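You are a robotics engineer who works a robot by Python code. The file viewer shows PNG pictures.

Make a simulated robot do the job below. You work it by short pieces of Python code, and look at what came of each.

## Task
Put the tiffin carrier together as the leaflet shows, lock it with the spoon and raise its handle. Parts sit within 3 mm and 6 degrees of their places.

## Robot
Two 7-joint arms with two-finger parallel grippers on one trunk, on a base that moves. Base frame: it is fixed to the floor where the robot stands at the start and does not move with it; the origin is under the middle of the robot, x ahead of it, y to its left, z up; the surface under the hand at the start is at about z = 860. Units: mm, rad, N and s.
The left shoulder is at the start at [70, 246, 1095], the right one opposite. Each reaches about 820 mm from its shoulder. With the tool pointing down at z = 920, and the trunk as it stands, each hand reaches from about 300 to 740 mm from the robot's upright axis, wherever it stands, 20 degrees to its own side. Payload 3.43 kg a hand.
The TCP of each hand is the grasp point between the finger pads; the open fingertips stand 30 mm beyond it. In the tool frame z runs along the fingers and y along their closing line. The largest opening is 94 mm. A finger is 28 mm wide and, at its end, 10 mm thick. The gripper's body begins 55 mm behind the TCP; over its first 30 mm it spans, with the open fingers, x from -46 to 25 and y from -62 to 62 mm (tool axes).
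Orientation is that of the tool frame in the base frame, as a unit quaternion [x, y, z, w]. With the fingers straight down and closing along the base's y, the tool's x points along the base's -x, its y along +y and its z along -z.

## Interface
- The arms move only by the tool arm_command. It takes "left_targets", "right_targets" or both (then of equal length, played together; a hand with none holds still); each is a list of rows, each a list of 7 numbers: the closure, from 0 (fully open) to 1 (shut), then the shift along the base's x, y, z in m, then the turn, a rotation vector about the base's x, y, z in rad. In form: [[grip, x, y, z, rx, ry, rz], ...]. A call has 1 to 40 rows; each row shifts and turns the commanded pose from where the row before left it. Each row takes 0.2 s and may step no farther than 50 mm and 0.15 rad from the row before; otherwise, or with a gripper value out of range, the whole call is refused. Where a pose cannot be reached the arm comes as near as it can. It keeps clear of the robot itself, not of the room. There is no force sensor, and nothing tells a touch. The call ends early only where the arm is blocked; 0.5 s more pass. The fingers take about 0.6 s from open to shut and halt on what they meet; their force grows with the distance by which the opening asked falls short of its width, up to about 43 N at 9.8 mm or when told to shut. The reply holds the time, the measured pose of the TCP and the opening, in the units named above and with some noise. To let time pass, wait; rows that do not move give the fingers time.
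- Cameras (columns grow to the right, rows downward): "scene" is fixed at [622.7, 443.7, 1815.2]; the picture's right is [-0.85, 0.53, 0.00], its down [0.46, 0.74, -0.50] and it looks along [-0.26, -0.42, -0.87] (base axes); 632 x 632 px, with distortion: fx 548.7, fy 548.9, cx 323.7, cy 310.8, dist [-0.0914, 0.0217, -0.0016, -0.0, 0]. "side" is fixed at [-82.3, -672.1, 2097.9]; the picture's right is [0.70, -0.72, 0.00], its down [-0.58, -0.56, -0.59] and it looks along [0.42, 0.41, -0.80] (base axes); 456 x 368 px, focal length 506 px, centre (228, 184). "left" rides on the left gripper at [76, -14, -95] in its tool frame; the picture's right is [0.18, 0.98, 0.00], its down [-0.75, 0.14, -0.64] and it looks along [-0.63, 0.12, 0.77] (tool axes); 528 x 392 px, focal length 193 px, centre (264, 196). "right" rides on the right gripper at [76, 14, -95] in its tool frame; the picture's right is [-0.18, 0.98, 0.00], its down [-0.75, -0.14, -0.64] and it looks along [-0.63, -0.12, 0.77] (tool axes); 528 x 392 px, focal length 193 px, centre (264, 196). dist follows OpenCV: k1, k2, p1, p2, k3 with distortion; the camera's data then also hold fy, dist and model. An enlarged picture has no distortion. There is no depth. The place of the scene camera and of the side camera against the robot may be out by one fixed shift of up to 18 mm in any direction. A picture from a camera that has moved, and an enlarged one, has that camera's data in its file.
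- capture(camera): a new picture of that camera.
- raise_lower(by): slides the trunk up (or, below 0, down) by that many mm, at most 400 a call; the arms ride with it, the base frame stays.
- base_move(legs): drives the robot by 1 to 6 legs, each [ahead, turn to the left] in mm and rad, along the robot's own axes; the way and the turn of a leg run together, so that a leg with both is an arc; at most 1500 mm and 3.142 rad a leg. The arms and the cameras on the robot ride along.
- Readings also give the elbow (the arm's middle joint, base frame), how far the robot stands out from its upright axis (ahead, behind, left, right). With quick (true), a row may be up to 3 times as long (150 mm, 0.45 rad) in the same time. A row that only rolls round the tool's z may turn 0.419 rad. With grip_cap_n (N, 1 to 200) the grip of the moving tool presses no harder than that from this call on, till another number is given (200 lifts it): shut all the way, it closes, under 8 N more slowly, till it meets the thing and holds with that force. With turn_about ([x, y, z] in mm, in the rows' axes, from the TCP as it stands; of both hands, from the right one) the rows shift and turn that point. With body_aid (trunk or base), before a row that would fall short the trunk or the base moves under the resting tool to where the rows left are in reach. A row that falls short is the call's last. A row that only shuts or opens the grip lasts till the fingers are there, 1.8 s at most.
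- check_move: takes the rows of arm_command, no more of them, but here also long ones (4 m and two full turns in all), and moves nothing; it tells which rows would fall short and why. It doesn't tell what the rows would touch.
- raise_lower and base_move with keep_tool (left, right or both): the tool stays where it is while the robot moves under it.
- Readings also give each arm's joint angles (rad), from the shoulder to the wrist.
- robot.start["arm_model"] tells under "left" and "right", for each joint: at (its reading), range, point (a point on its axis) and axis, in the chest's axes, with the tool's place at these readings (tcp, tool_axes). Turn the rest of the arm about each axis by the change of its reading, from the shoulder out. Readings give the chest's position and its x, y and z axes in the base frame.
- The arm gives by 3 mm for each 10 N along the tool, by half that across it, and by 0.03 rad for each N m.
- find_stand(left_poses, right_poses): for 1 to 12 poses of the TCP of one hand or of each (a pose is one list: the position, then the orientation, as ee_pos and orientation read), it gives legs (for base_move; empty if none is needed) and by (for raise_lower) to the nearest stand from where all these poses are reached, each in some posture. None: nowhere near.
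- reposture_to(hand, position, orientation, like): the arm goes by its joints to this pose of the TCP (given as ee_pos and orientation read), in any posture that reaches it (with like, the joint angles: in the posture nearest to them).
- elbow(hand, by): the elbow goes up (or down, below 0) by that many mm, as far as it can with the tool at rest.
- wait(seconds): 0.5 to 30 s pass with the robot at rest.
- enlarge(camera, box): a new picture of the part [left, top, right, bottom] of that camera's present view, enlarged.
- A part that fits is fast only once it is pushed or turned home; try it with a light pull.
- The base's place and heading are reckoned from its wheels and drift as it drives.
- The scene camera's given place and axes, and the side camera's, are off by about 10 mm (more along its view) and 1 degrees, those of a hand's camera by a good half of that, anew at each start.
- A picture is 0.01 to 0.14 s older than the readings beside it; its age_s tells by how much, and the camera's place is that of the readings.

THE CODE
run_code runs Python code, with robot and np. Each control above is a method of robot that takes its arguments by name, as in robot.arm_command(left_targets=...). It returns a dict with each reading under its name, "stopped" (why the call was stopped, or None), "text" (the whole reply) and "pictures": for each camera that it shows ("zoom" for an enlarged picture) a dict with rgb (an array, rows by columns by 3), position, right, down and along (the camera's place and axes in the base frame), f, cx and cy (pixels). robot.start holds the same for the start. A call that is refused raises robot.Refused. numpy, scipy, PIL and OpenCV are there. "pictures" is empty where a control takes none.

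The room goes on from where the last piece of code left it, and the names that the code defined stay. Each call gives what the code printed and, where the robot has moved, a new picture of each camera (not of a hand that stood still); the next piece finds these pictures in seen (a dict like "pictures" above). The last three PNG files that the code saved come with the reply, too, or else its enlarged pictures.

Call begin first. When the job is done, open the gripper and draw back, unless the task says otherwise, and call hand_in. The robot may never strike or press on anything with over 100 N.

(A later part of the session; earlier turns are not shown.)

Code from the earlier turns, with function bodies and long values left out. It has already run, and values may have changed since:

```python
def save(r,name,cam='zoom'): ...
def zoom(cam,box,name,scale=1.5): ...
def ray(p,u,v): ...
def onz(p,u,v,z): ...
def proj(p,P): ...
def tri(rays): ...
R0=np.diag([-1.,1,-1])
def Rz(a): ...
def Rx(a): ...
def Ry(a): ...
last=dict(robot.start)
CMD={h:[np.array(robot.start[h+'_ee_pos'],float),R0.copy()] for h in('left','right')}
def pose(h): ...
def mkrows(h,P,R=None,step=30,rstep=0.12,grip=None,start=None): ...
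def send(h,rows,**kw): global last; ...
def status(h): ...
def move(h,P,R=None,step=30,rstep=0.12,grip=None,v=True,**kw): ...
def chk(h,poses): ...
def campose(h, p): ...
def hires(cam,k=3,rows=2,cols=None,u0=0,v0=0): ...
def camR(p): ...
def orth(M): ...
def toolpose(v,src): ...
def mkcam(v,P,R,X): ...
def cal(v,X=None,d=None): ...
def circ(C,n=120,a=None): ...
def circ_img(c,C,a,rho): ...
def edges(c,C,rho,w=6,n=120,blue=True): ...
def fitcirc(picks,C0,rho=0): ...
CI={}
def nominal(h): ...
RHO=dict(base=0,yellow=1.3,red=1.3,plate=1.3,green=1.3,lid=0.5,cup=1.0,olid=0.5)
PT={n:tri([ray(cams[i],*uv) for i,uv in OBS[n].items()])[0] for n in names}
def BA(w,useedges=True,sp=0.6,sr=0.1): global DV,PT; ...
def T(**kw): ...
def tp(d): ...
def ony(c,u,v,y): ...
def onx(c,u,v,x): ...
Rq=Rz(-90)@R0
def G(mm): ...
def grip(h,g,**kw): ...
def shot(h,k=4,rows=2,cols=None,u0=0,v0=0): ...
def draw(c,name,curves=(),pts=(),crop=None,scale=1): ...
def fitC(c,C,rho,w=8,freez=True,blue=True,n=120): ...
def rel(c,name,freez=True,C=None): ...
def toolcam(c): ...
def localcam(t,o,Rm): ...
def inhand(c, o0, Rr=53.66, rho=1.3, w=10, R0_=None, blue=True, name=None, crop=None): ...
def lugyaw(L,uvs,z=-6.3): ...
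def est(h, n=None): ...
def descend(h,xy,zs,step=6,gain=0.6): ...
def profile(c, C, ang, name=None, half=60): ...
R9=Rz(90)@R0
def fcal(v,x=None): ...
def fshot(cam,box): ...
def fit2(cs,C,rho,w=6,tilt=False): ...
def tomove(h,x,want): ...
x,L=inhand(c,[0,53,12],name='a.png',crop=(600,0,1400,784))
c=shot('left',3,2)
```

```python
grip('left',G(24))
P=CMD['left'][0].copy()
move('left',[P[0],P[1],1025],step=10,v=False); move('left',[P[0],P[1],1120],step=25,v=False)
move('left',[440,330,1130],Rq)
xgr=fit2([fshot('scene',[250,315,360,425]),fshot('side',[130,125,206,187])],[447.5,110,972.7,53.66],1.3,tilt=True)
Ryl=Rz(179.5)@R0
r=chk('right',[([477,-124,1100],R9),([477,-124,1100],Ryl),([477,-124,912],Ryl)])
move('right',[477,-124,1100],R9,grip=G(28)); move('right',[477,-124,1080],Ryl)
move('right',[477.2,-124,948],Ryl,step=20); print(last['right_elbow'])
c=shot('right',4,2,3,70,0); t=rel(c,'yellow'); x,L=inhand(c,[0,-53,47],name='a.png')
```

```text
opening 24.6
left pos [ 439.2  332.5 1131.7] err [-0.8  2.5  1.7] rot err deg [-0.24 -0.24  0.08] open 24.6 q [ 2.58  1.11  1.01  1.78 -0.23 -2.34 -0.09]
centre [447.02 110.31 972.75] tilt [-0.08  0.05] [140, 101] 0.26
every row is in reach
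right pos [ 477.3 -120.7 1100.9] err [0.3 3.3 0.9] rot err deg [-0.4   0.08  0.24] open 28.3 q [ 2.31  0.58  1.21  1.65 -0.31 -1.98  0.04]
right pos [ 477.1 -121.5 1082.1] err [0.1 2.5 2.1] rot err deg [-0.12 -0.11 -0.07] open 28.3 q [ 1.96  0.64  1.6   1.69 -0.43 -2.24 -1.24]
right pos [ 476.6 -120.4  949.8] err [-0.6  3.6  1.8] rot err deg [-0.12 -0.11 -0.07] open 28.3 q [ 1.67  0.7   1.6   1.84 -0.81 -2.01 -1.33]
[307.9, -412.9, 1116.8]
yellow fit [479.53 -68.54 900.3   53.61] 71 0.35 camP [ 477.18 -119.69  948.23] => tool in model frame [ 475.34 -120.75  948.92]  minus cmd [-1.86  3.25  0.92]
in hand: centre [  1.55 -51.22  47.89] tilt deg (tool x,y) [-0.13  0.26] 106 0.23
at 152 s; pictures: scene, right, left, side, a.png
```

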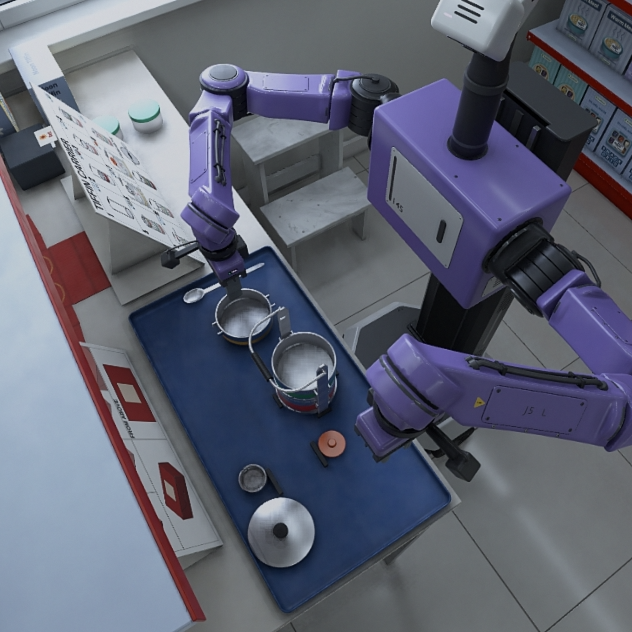

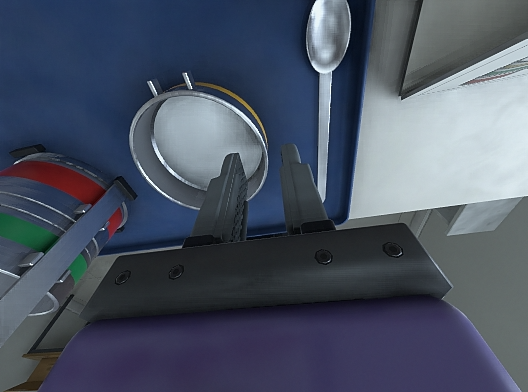

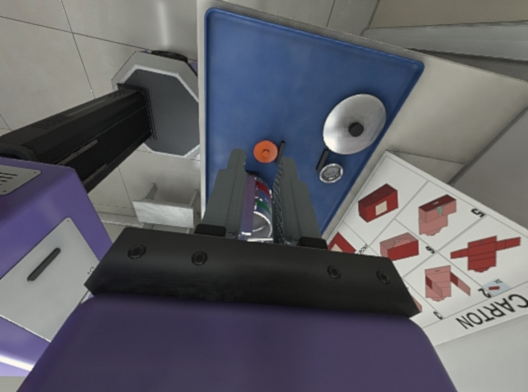

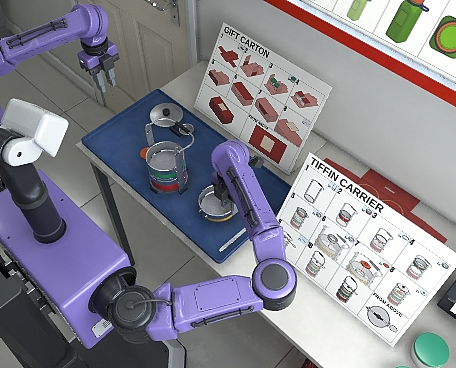

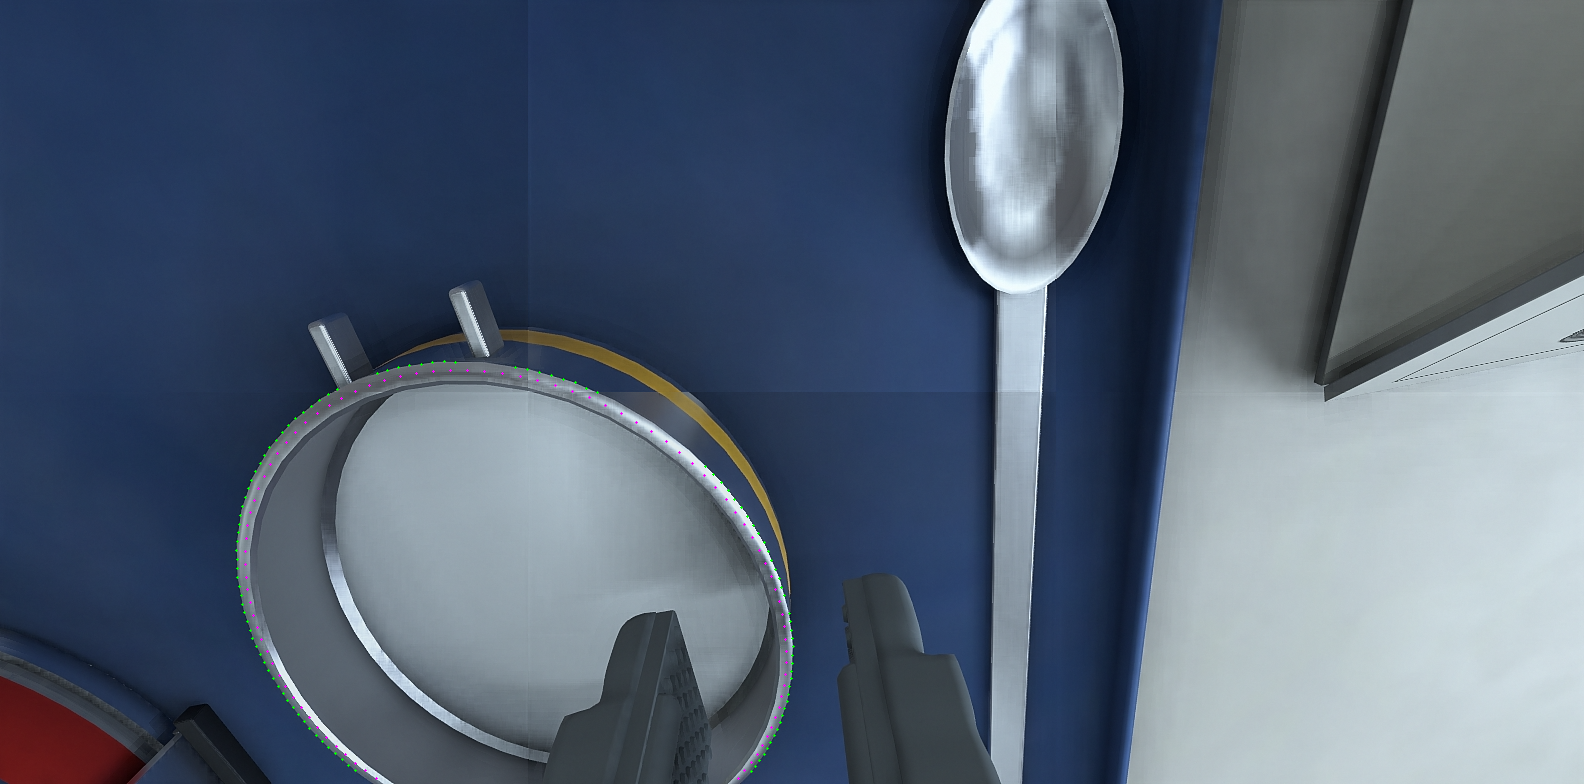

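```python
cspoon0=c
lugyaw(L,[(316,324),(457,291)])
want=[-0.77,-52.3,12.0]
move('right',tomove('right',x,want),step=10)
c=shot('right',4,2,3,50,10); x,L=inhand(c,want)
if np.abs(x[:3]-want).max()>0.9:
    move('right',tomove('right',x,want)); c=shot('right',4,2,3,50,10); x,L=inhand(c,want)
grip('right',1.0)
move('right',CMD['right'][0]+[0,0,20],step=6)
c=shot('right',4,2,2,70,30); x,L=inhand(c,want,name='a.png'); xy_=x.copy()
```

```text
lugs [array([-62.64, -12.75,  -6.3 ]), array([-62.68,  12.08,  -6.3 ])] mid angle -179.69172461502612 radius 62.6620099264954
right pos [ 478.7 -123.2  912. ] err [-0.81  1.9  -0.11] rot err deg [-0.   -0.11 -0.07] open 28.3 q [ 1.59  0.71  1.59  1.84 -0.91 -1.95 -1.36]
in hand: centre [ -0.88 -53.1   11.7 ] tilt deg (tool x,y) [-0.3   0.36] 70 0.24
opening 4.5
right pos [ 478.6 -122.5  933.1] err [-0.91  2.6   0.99] rot err deg [-0.12 -0.11 -0.07] open 4.5 q [ 1.65  0.7   1.59  1.83 -0.85 -1.98 -1.35]
in hand: centre [  0.09 -51.88  11.41] tilt deg (tool x,y) [-0.55 -0.01] 62 0.24
at 155 s; pictures: scene, right, side, a.png
```

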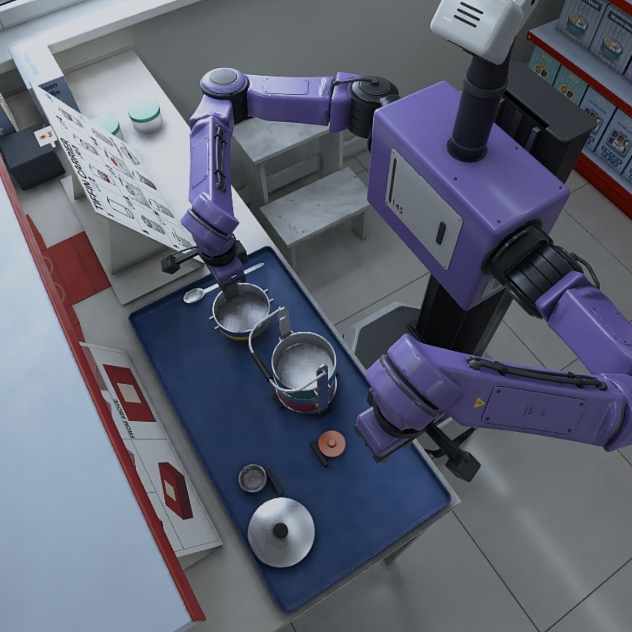

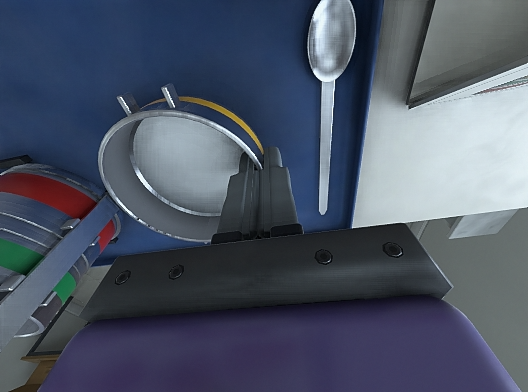

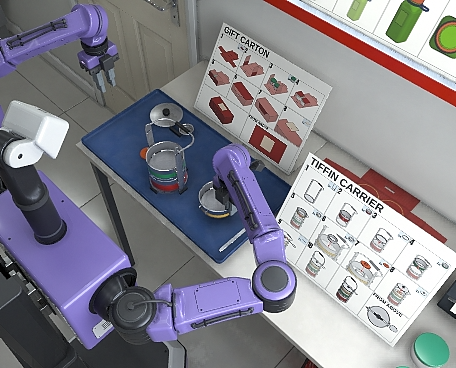

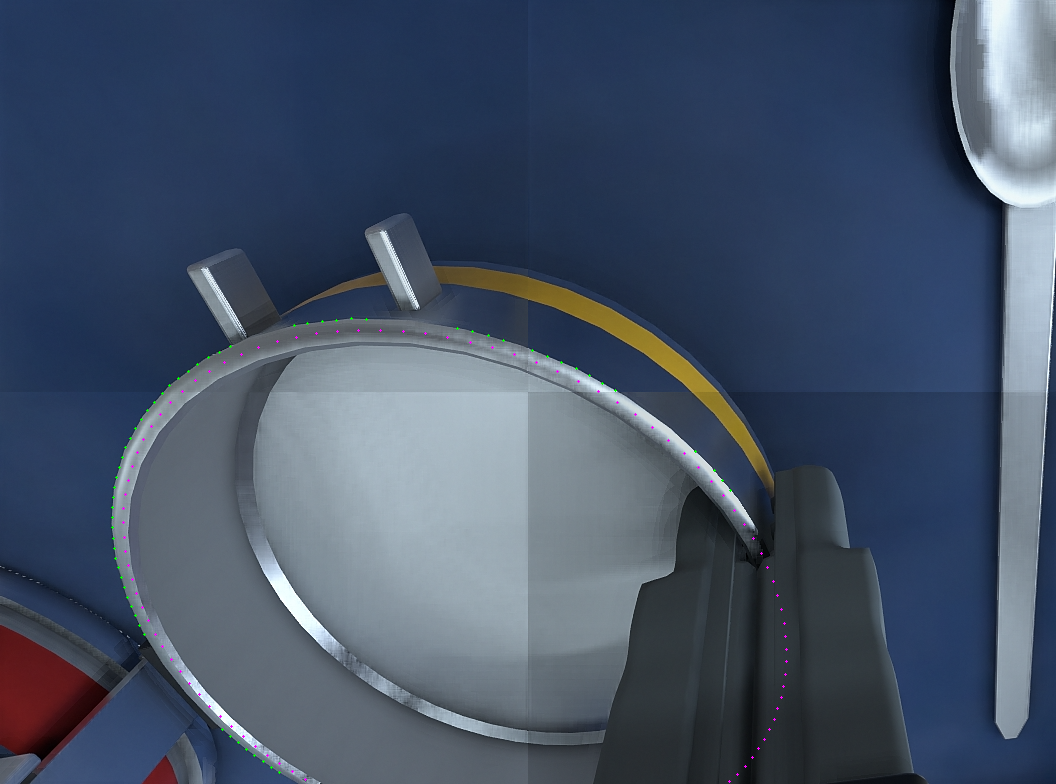

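```python
a=lugyaw(L,[(198,268),(376,230)]); dl=(a%360)-180; print(dl)
Ry9=Rz(90-dl-0.1)@R0
tgt=np.array([447.0,110.1,0])-Ry9@xy_[:3]; print(tgt)
move('right',[470,-130,1135],Ryl,step=25)
move('right',[410,-40,1135],Ry9,step=25)
move('right',[tgt[0],tgt[1]-1.8,1135],Ry9,step=25)
descend('right',tgt[:2],[1122,1114],step=8)
c=shot('right',4,2,2,70,0); CI['green']=np.array([447.0,110.3,972.75,53.6]); rel(c,'green',False)
draw(c,'a.png',[circ(CI['green'])],[PT['U1']])
x=fit2([fshot('scene',[245,270,355,380])],[447,110,1103,53.66],1.3)
```

```text
lugs [array([-62.63, -11.74,  -6.3 ]), array([-62.43,  13.25,  -6.3 ])] mid angle 179.30901519762392 radius 62.53724935384631
-0.6909848023760787
[395.12 109.65  11.41]
right pos [ 467.9 -125.7 1137.3] err [-2.1  4.3  2.3] rot err deg [-0.23 -0.11 -0.07] open 4.5 q [ 2.11  0.62  1.55  1.61 -0.25 -2.33 -1.21]
right pos [ 408.9  -37.7 1136.7] err [-1.1  2.3  1.7] rot err deg [0.   0.   0.14] open 4.5 q [ 2.52  0.38  1.18  1.69 -0.12 -1.87  0.12]
right pos [ 394.   109.3 1135.5] err [-1.12  1.45  0.5 ] rot err deg [0.   0.   0.22] open 4.5 q [ 2.46 -0.07  1.26  1.3  -0.02 -1.87  0.21]
1122 est [ 395.19  110.47 1122.86] cmd [ 396.04  108.17 1122.  ]
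1114 est [ 394.7   110.79 1113.83] cmd [ 396.    107.68 1114.  ]
green fit [446.35 111.45 972.75  53.6 ] 43 0.26 camP [ 394.61  111.73 1114.27] => tool in model frame [ 395.26  110.58 1114.27]  minus cmd [-0.74  2.9   0.27]
centre [ 446.83  109.37 1099.16] tilt [-0.  0.] [66] 0.12
at 164 s; pictures: scene, right, side, a.png
```

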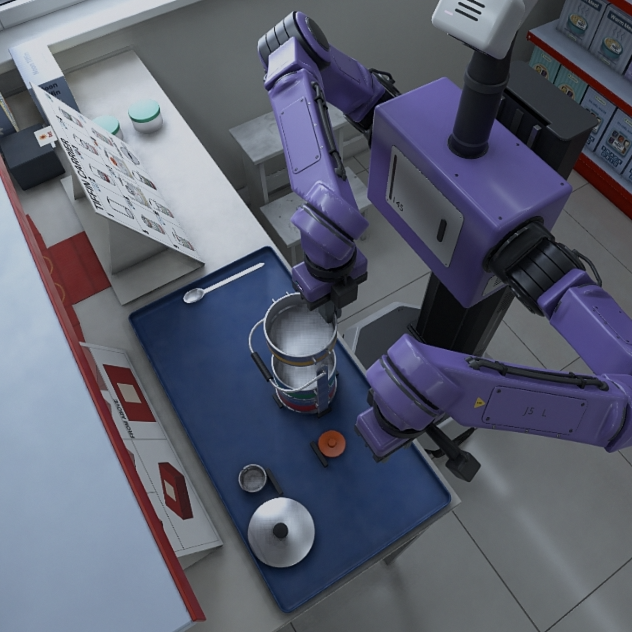

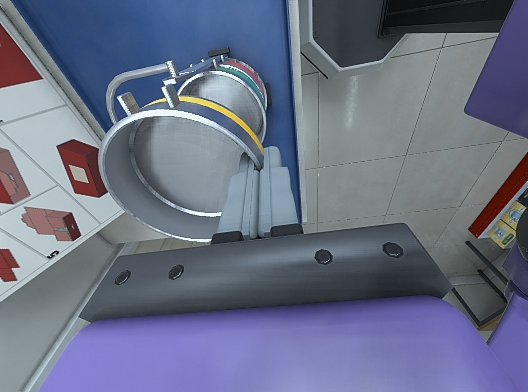

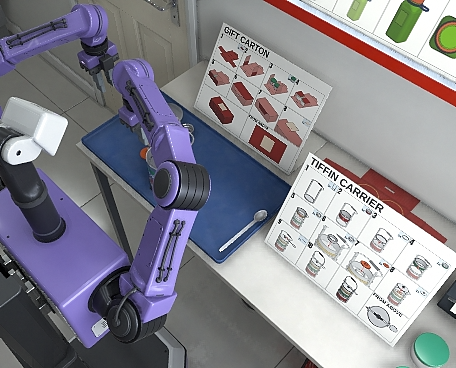

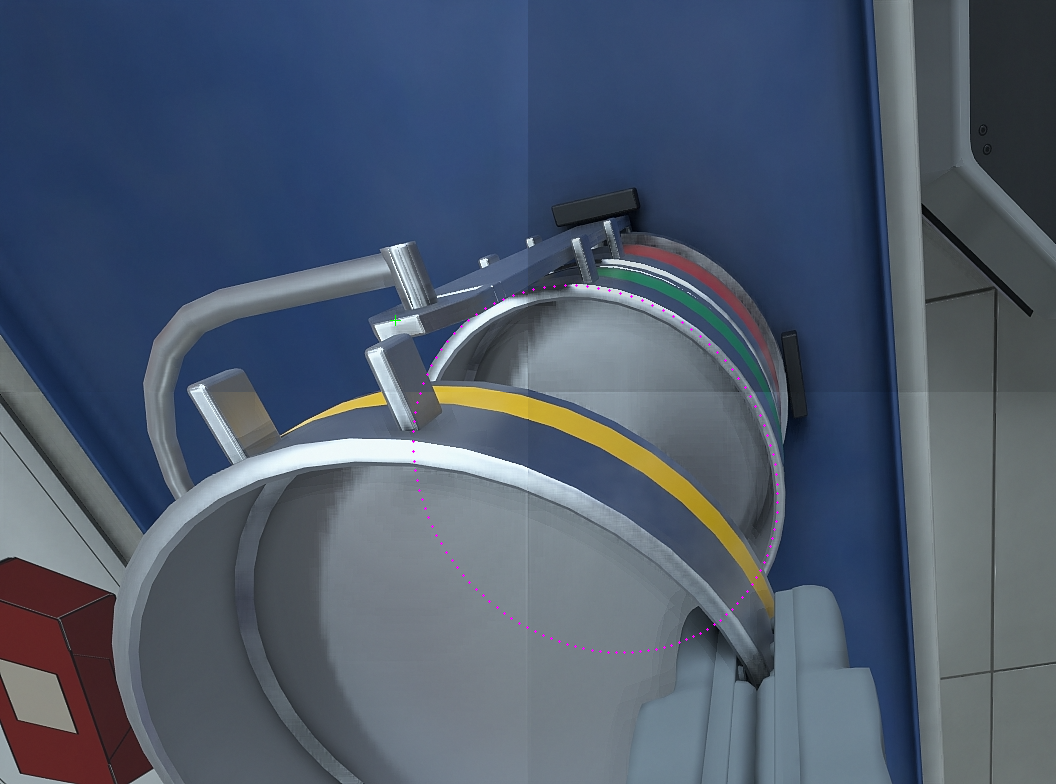

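```python
descend('right',tgt[:2],[1100,1089],step=5,gain=0.5)
descend('right',tgt[:2],[1074,1056],step=4,gain=0.5)
c=shot('right',4,2,2,70,0); rel(c,'green',False)
draw(c,'a.png',[circ(CI['green'])],[PT['U1']],crop=(0,150,1000,700))
p=zoom('scene',[245,295,355,405],'b.png',1.2)
```

```text
1100 est [ 395.14  110.06 1100.9 ] cmd [ 396.21  107.11 1100.  ]
1089 est [ 394.77  108.3  1089.51] cmd [ 396.2  106.9 1089. ]
1074 est [ 395.33  110.07 1073.98] cmd [ 396.38  107.58 1074.  ]
1056 est [ 395.65  110.41 1056.7 ] cmd [ 396.27  107.37 1056.  ]
green fit [447.09 110.14 972.75  53.6 ] 29 0.21 camP [ 395.3   110.37 1055.99] => tool in model frame [ 395.21  110.53 1055.99]  minus cmd [-1.06  3.16 -0.01]
at 168 s; pictures: scene, right, side, a.png, b.png
```

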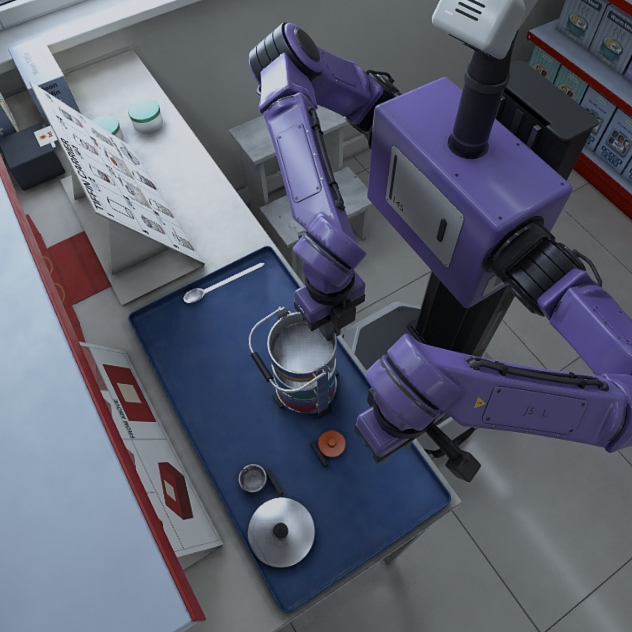

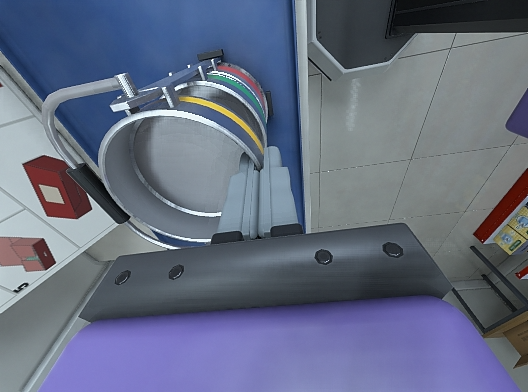

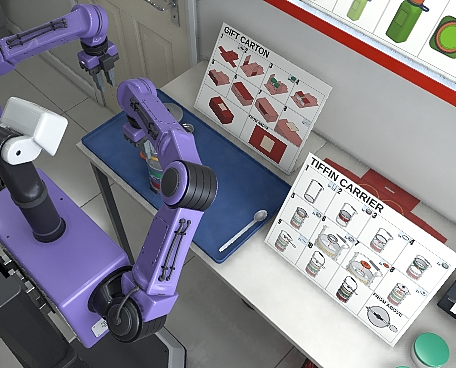

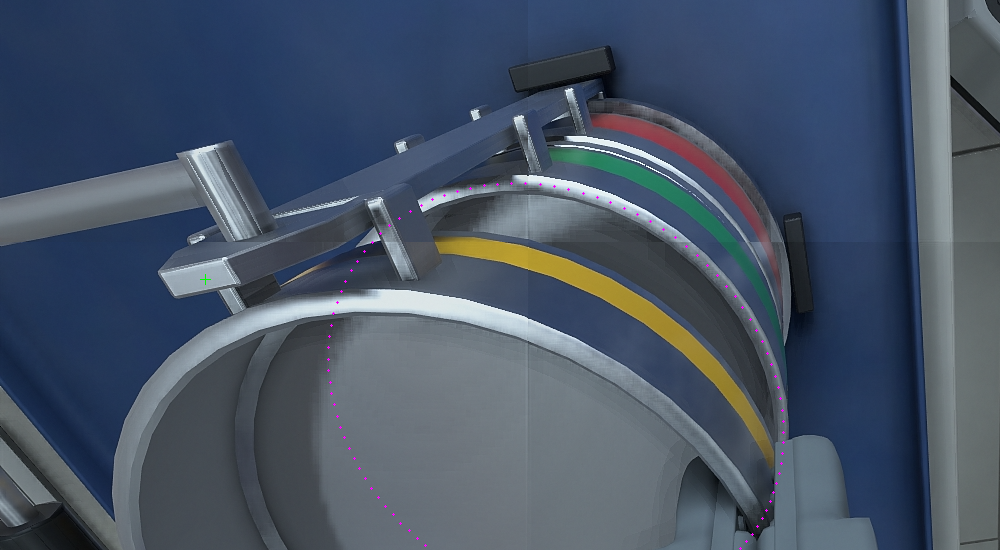

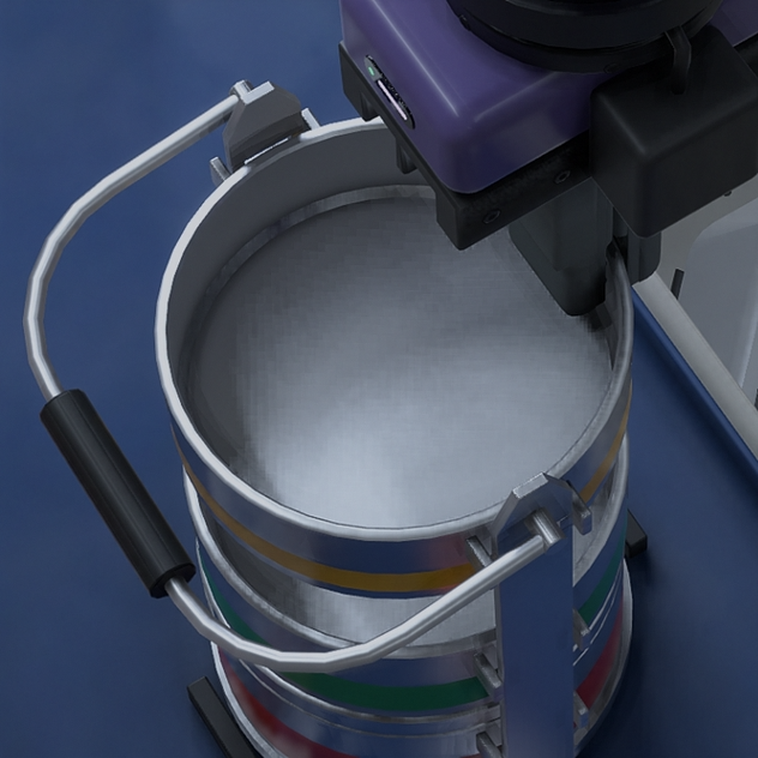

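```python
descend('right',tgt[:2],[1038,1028],step=5,gain=0.5)
descend('right',tgt[:2],[1023,1020,1018,1017],step=3,gain=0.4)
e=est('right')
if e[2]<1020.6:
    grip('right',G(24))
    P=CMD['right'][0].copy()
    move('right',[P[0],P[1],1060],step=10,v=False); move('right',[P[0],P[1],1125],step=25,v=False)
    move('right',[470,-200,1130],R0)
    xye=fit2([fshot('scene',[250,305,360,415]),fshot('side',[130,115,206,177])],[447,110,1007.5,53.66],1.3,tilt=True)
p=zoom('scene',[245,300,365,420],'b.png',1.2)
p=zoom('side',[120,115,220,200],'c.png',2)
```

```text
1038 est [ 394.93  109.67 1038.98] cmd [ 396.01  106.99 1038.  ]
1028 est [ 394.59  109.56 1028.04] cmd [ 396.11  106.98 1028.  ]
1023 est [ 395.    109.45 1024.04] cmd [ 396.32  107.01 1023.  ]
1020 est [ 394.99  109.56 1021.15] cmd [ 396.37  107.09 1020.  ]
1018 est [ 394.04  109.56 1019.78] cmd [ 396.42  107.13 1018.  ]
1017 est [ 394.29  109.44 1019.67] cmd [ 396.85  107.17 1017.  ]
opening 24.5
right pos [ 466.7 -197.4 1132. ] err [-3.3  2.6  2. ] rot err deg [0.11 0.   0.11] open 24.5 q [ 2.83  0.46  0.56  1.68 -0.02 -1.73  1.08]
centre [ 447.31  110.32 1007.54] tilt [0.21 0.02] [131, 85] 0.23
at 179 s; pictures: scene, right, side, b.png, c.png
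```

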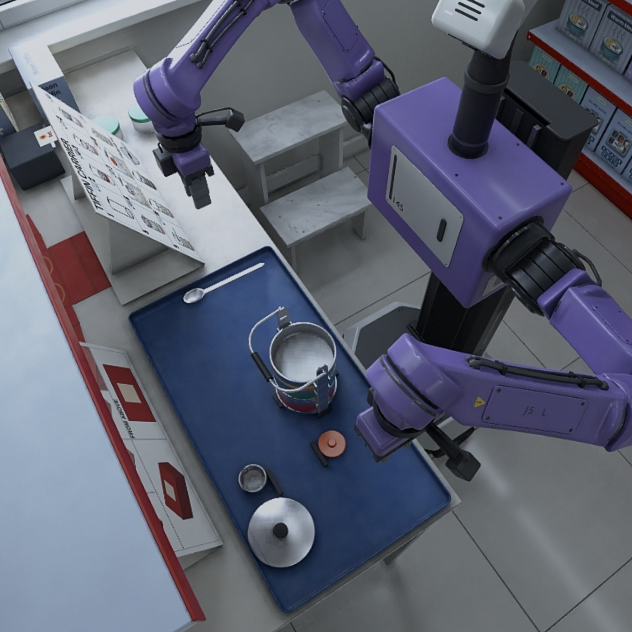

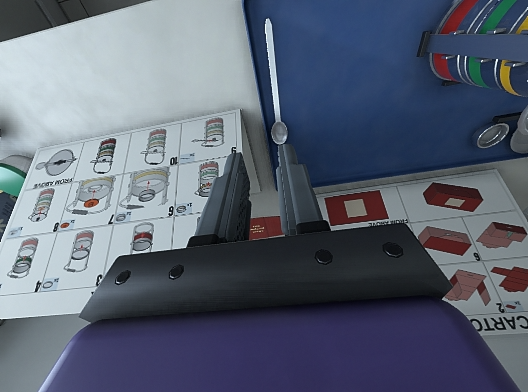

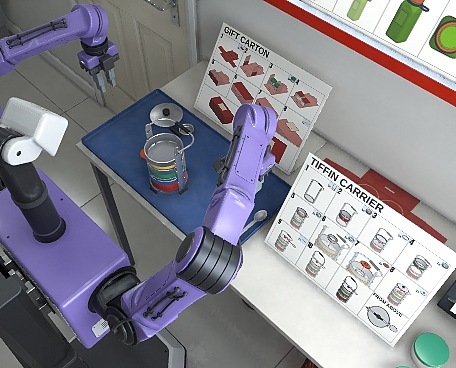

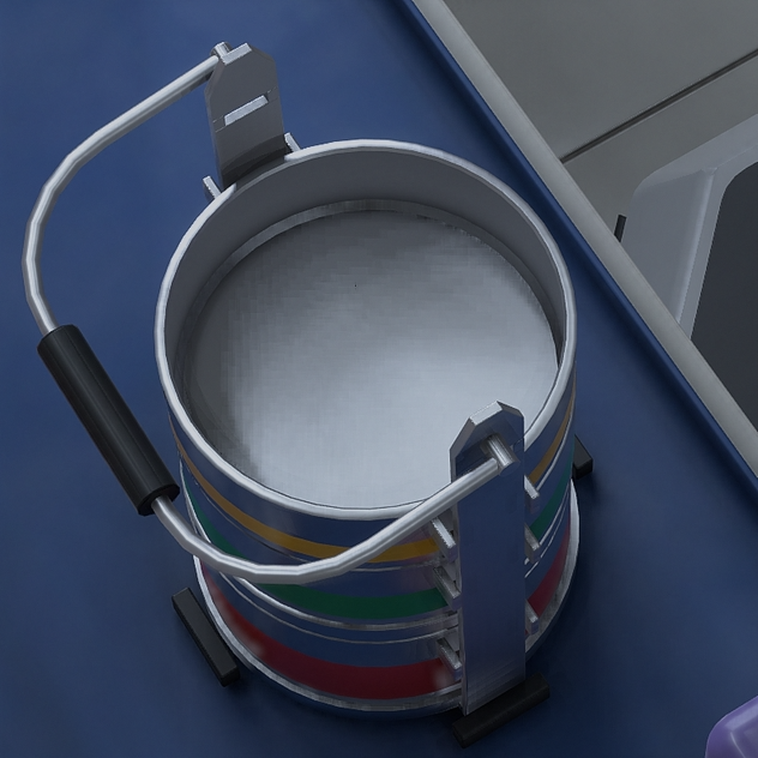

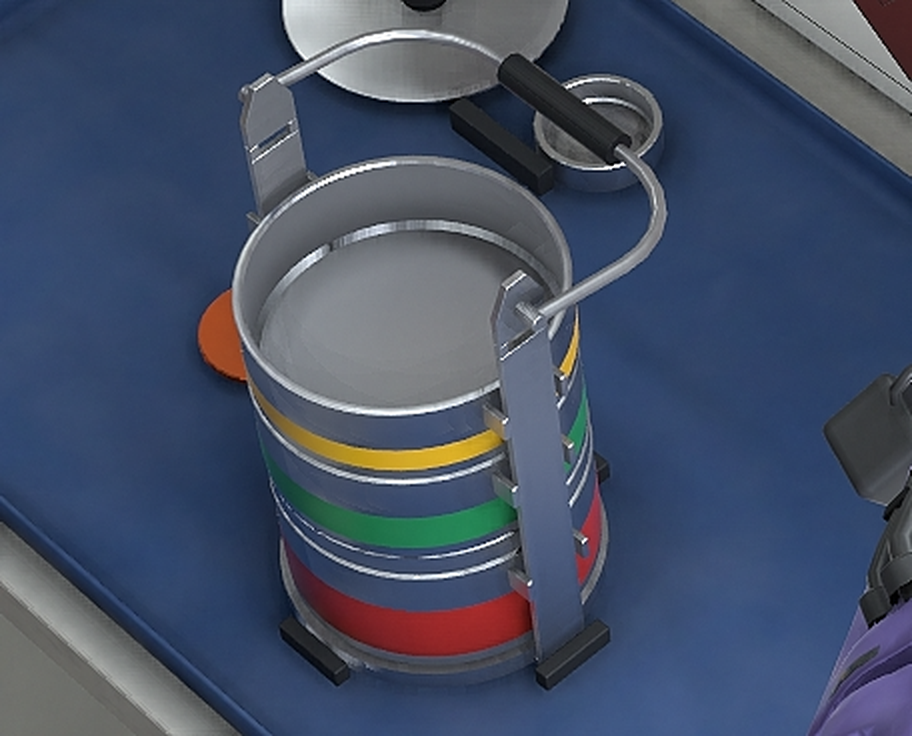

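```python
CI['yellow']=np.array([447.3,110.3,1007.54,53.6])
R18=Rz(-179)@R0
r=chk('left',[([580,260,1080],Rq),([615,210,1050],R18),([615,210,896],R18)])
move('left',[580,260,1080],Rq,grip=G(59)); move('left',[614.5,209.5,1030],R18); print(last['left_elbow'])
move('left',[614.5,209.5,930],R18,step=20); print(last['left_elbow'])
c=shot('left',4,2,2,132,30); t=rel(c,'cup'); t=rel(c,'cup',False)
draw(c,'a.png',[circ(CI['cup'])])
```

```text
every row is in reach
left pos [ 580.2  263.5 1080.2] err [0.2 3.5 0.2] rot err deg [-0.08 -0.08  0.08] open 59.2 q [ 2.18  0.66  1.12  1.26 -0.42 -2.05 -0.36]
left pos [ 615.9  214.7 1030.9] err [1.4 5.2 0.9] rot err deg [-0.12  0.34 -0.2 ] open 59.2 q [ 1.84  0.54  1.51  1.11 -0.64 -2.16 -1.79]
[327.0, 368.4, 1158.6]
left pos [616.5 212.3 930.5] err [2.  2.8 0.5] rot err deg [-0.23  0.34  0.03] open 59.2 q [ 1.67  0.59  1.5   1.2  -0.86 -1.93 -1.89]
[327.6, 383.7, 1113.8]
cup fit [615.89 210.57 875.98  22.94] 68 0.32 camP [617.63 211.89 928.42] => tool in model frame [616.74 212.96 928.75]  minus cmd [ 2.24  3.46 -1.25]
cup fit [616.08 210.61 876.31  22.94] 67 0.25 camP [617.63 211.89 928.42] => tool in model frame [616.55 212.93 928.42]  minus cmd [ 2.05  3.43 -1.58]
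at 185 s; pictures: scene, left, side, a.png
```

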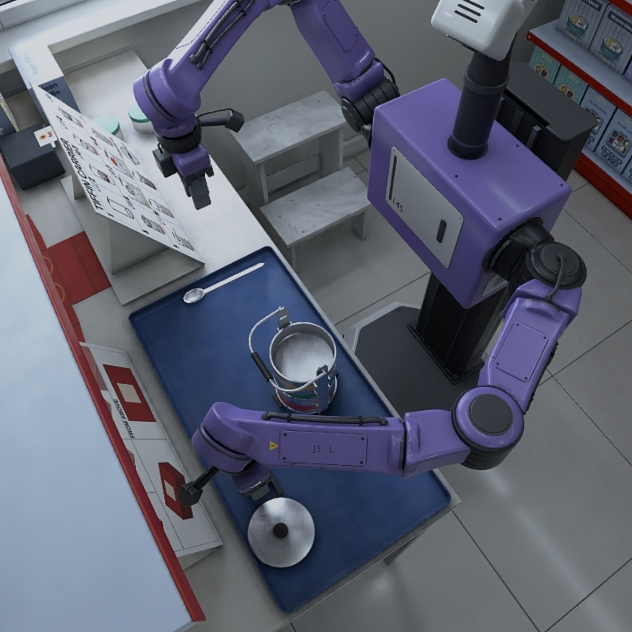

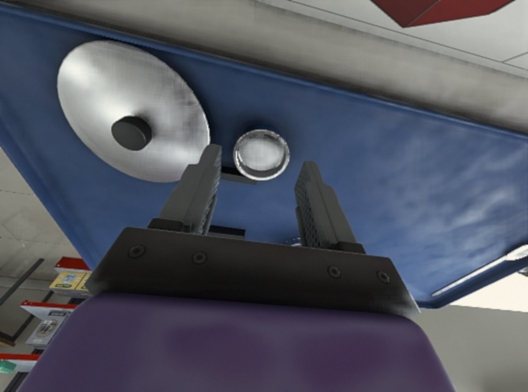

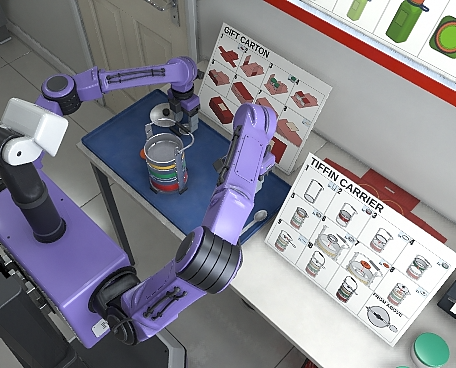

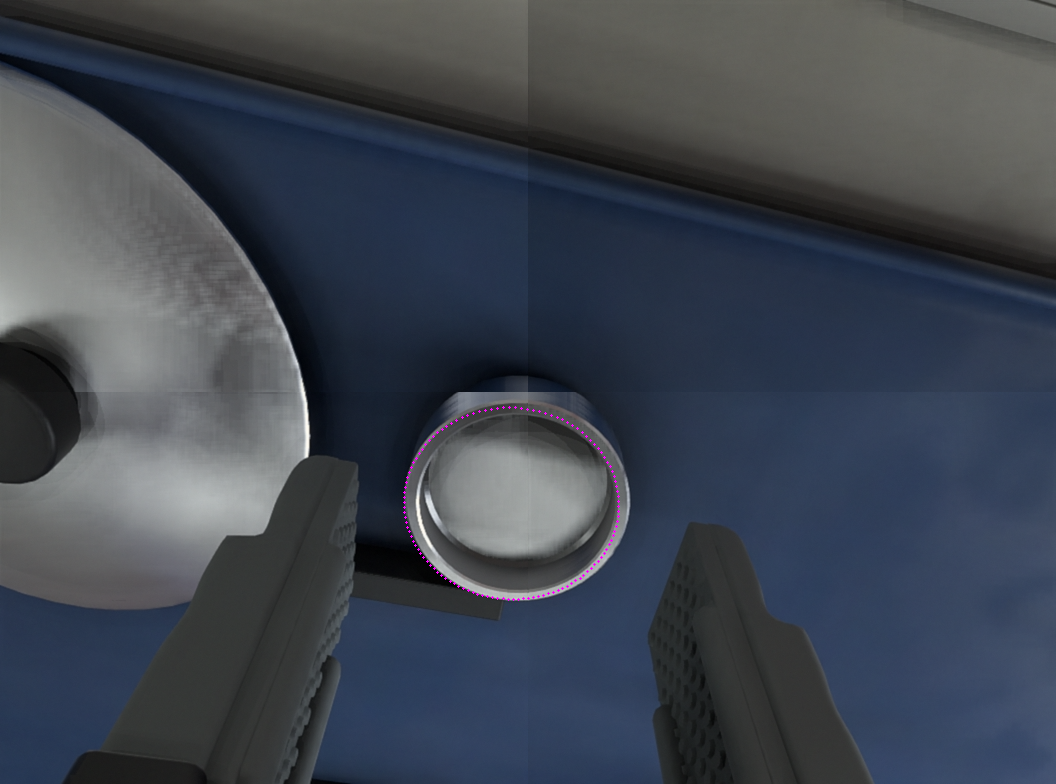

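```python
move('left',CMD['left'][0]+np.array([615.0,211.65,896.5])-t,step=8)
c=shot('left',4,2,2,132,30); t=rel(c,'cup',False)
grip('left',1.0,grip_cap_n=20)
move('left',CMD['left'][0]+[0,0,25],step=6)
c=shot('left',4,2,2,132,30); x,L=inhand(c,[0,0,20],Rr=22.94,rho=1.0,name='a.png'); xc=x.copy()
```

```text
left pos [614.4 210.1 899.2] err [1.45 1.88 1.12] rot err deg [-0.23  0.23  0.03] open 59.2 q [ 1.58  0.59  1.54  1.22 -0.95 -1.88 -1.9 ]
cup fit [615.35 209.9  876.31  22.94] 85 0.39 camP [615.6  209.76 897.77] => tool in model frame [615.26 211.51 897.77]  minus cmd [ 2.31  3.29 -0.31]
opening 46.9
left pos [614.9 211.  922.7] err [ 1.95  2.78 -0.38] rot err deg [-0.12  0.23 -0.2 ] open 46.9 q [ 1.63  0.59  1.53  1.22 -0.89 -1.93 -1.88]
in hand: centre [ 0.08  0.73 21.77] tilt deg (tool x,y) [0.27 0.25] 103 0.01
at 189 s; pictures: scene, left, side, a.png
```

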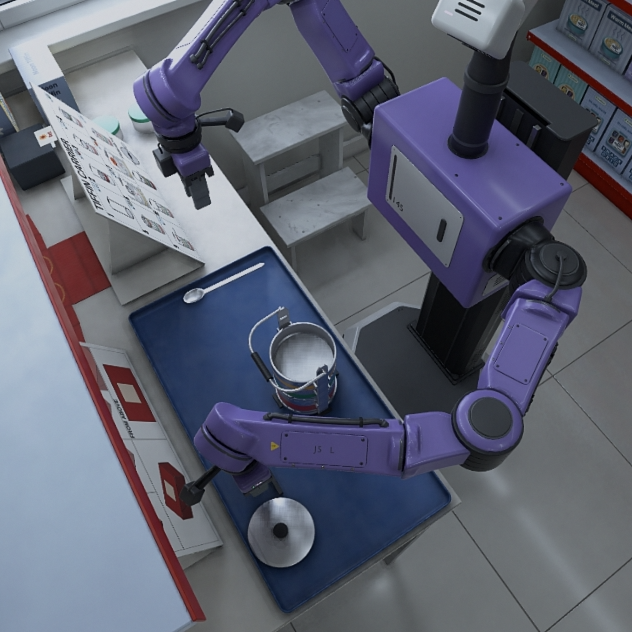

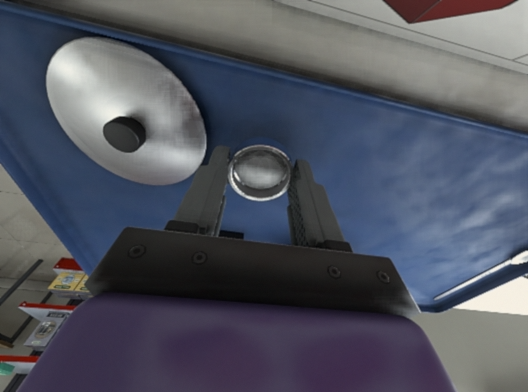

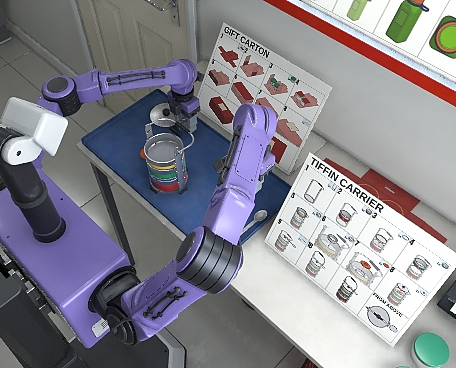

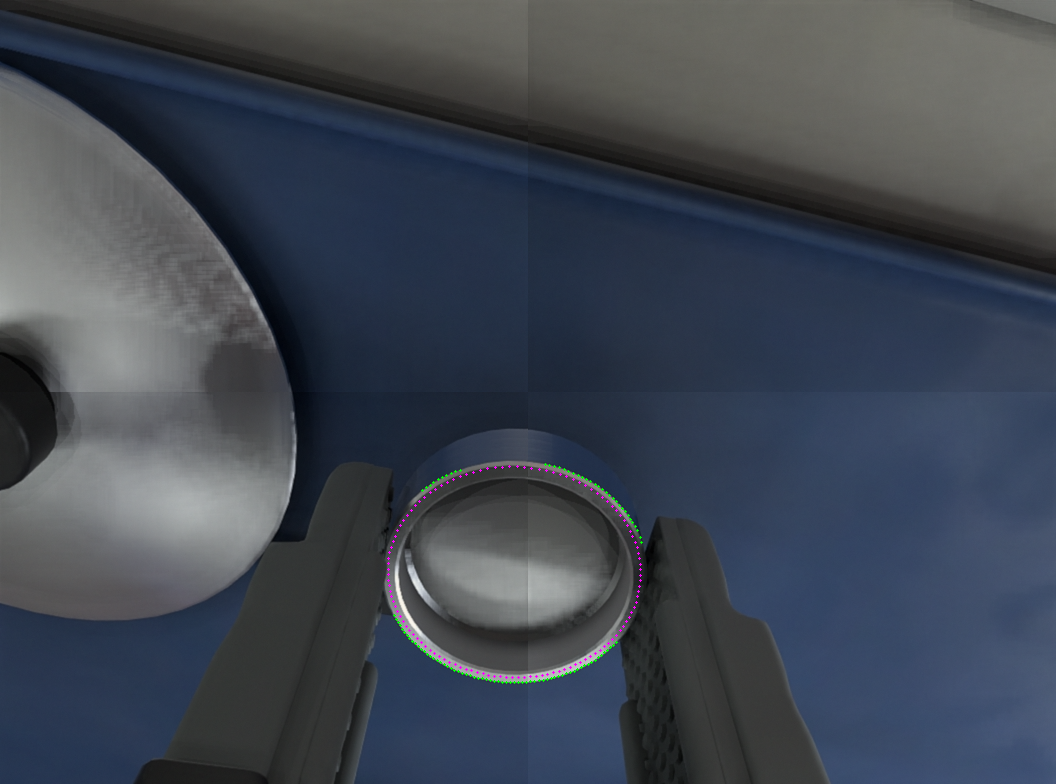

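```python
move('left',[600,230,1050],R18,step=25,v=False)
move('left',[550,230,1125],Rq,step=25,v=False)
move('left',[445.5,107.5,1125],Rq,step=25)
descend('left',(446.5,110.1),[1100,1060,1026],step=10)
c=shot('left',3,2,2,88,0); t=rel(c,'yellow',False); t=rel(c,'yellow')
draw(c,'a.png',[circ(CI['yellow'])])
p=zoom('scene',[245,300,365,420],'b.png',1.2)
```

```text
left pos [ 447.6  110.2 1125.6] err [2.1 2.7 0.6] rot err deg [ 0.   -0.16 -0.08] open 46.9 q [ 2.47  0.55  1.13  1.7  -0.21 -1.94  0.04]
1100 est [ 447.4   110.01 1100.41] cmd [ 444.74  107.5  1100.  ]
1060 est [ 446.53  109.47 1060.82] cmd [ 444.2   107.55 1060.  ]
1026 est [ 445.62  110.97 1026.  ] cmd [ 444.19  107.93 1026.  ]
yellow fit [ 449.06  110.64 1007.54   53.6 ] 46 1.16 camP [ 446.14  110.63 1026.6 ] => tool in model frame [ 444.38  110.3  1026.6 ]  minus cmd [0.19 2.37 0.6 ]
yellow fit [ 448.65  110.83 1008.83   53.6 ] 44 0.25 camP [ 446.14  110.63 1026.6 ] => tool in model frame [ 444.79  110.11 1025.32]  minus cmd [ 0.61  2.18 -0.68]
at 200 s; pictures: scene, left, side, a.png, b.png
```

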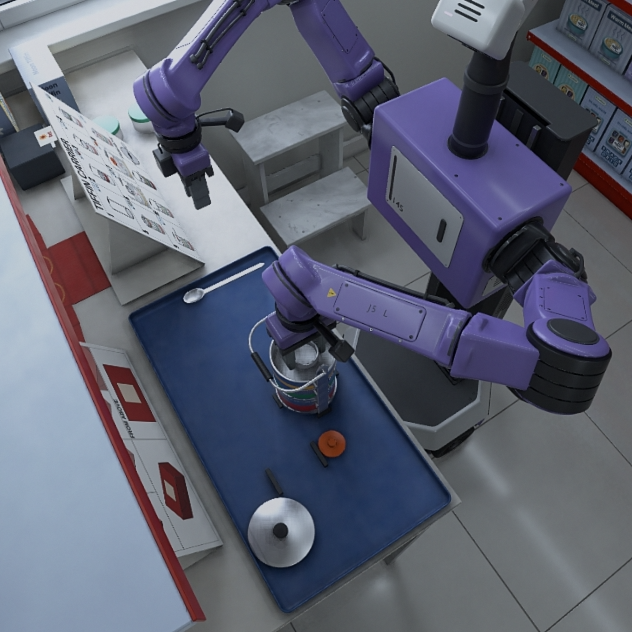

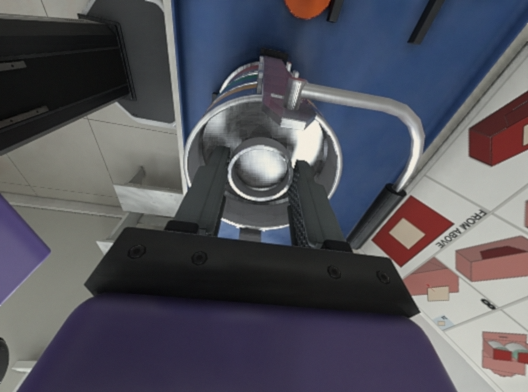

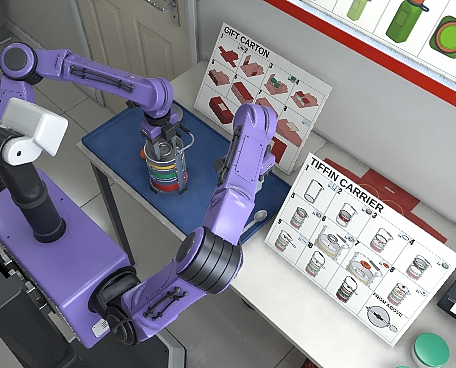

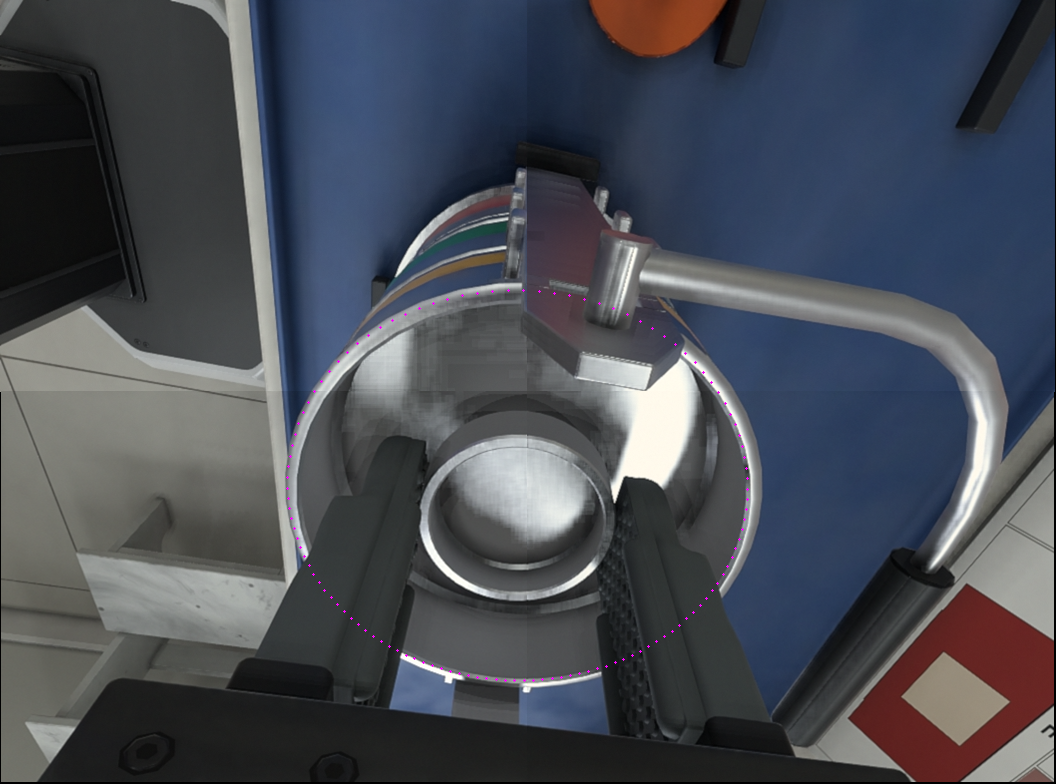

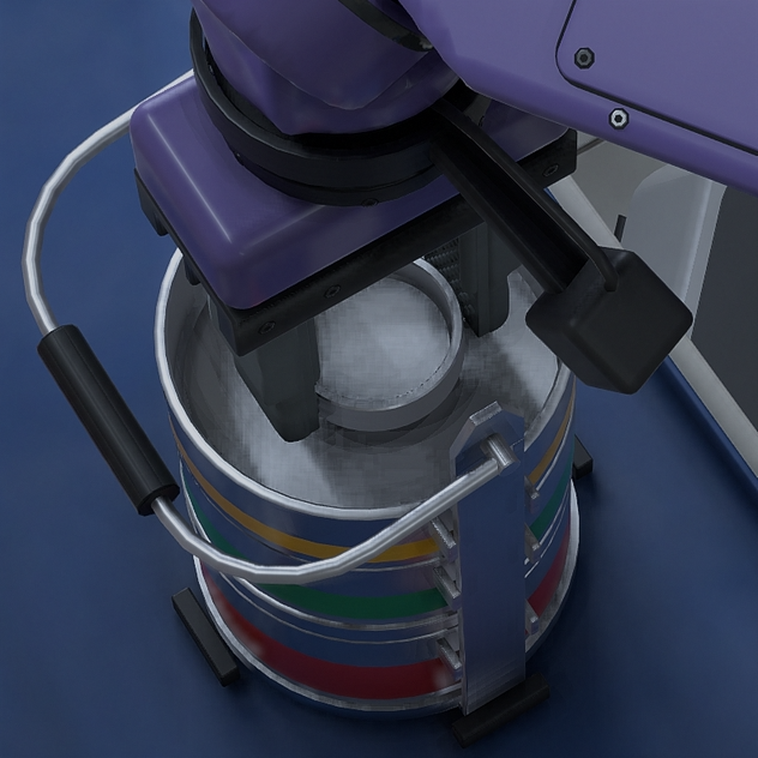

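```python
def vis(h,name,k=3,u0=88,v0=0):
    c=shot(h,k,2,2,u0,v0); C,n,m=fitC(c,CI[name],RHO[name]); P,R=toolpose(c['v'],'cam'); return P-(C[:3]-CI[name][:3]),c
for z in (1019,1016,1014,1012):
    d=np.clip((np.array([446.5,110.1])-t[:2])*0.7,-1.5,1.5)
    move('left',[*(CMD['left'][0][:2]+d),z],step=3,v=False); t,c=vis('left','yellow'); print(z,t,t[2]-z)
    if t[2]-z>1.0: break
draw(c,'a.png',[circ(CI['yellow'])],crop=(200,200,900,780))
```

```text
1019 [ 445.91  109.84 1018.85] -0.15362566449869064
1016 [ 447.39  110.26 1016.59] 0.5863641987659776
1014 [ 446.5   110.79 1014.12] 0.11890758397430545
1012 [ 446.11  109.94 1012.41] 0.4115190425892479
at 203 s; pictures: scene, left, side, a.png
```

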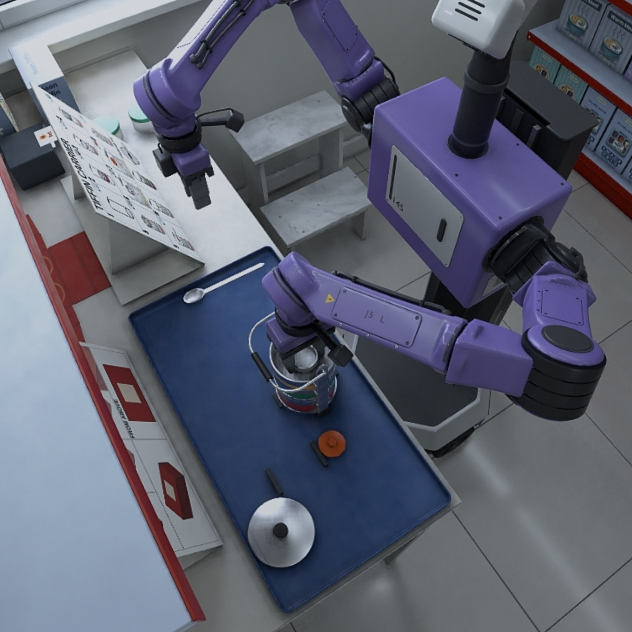

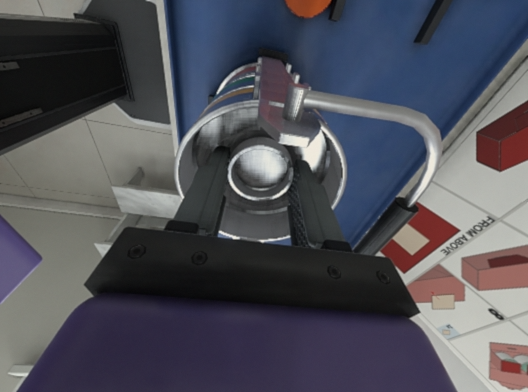

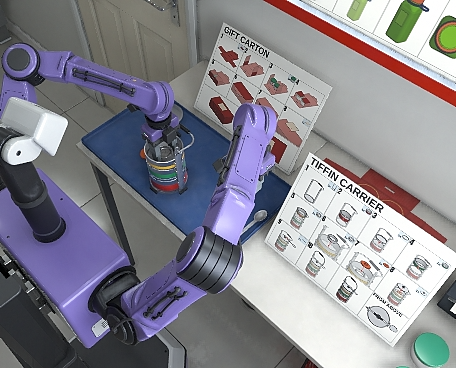

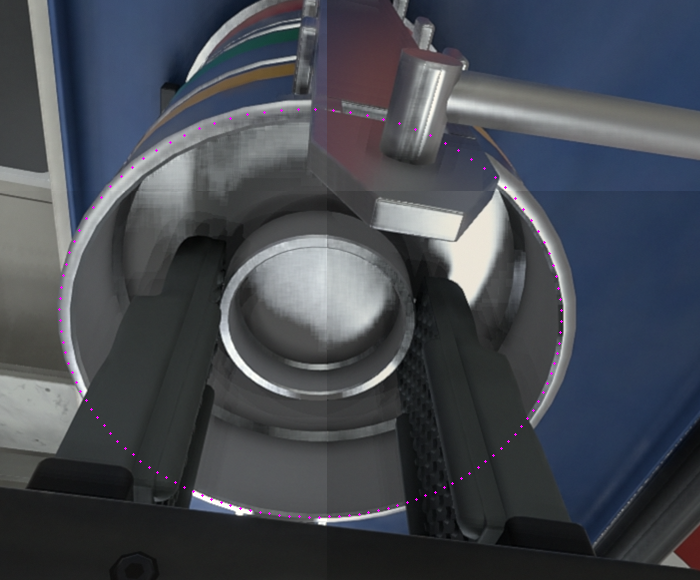

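```python
for z in (1010,1008,1006):
    d=np.clip((np.array([446.5,110.1])-t[:2])*0.5,-1,1)
    move('left',[*(CMD['left'][0][:2]+d),z],step=3,v=False); t,c=vis('left','yellow'); print(z,t,t[2]-z)
    if t[2]-z>1.2: break
draw(c,'a.png',[circ(CI['yellow'])],crop=(200,200,900,780))
```

```text
1010 [ 446.03  109.92 1012.37] 2.366074250993279
at 203 s; pictures: scene, side, a.png
```

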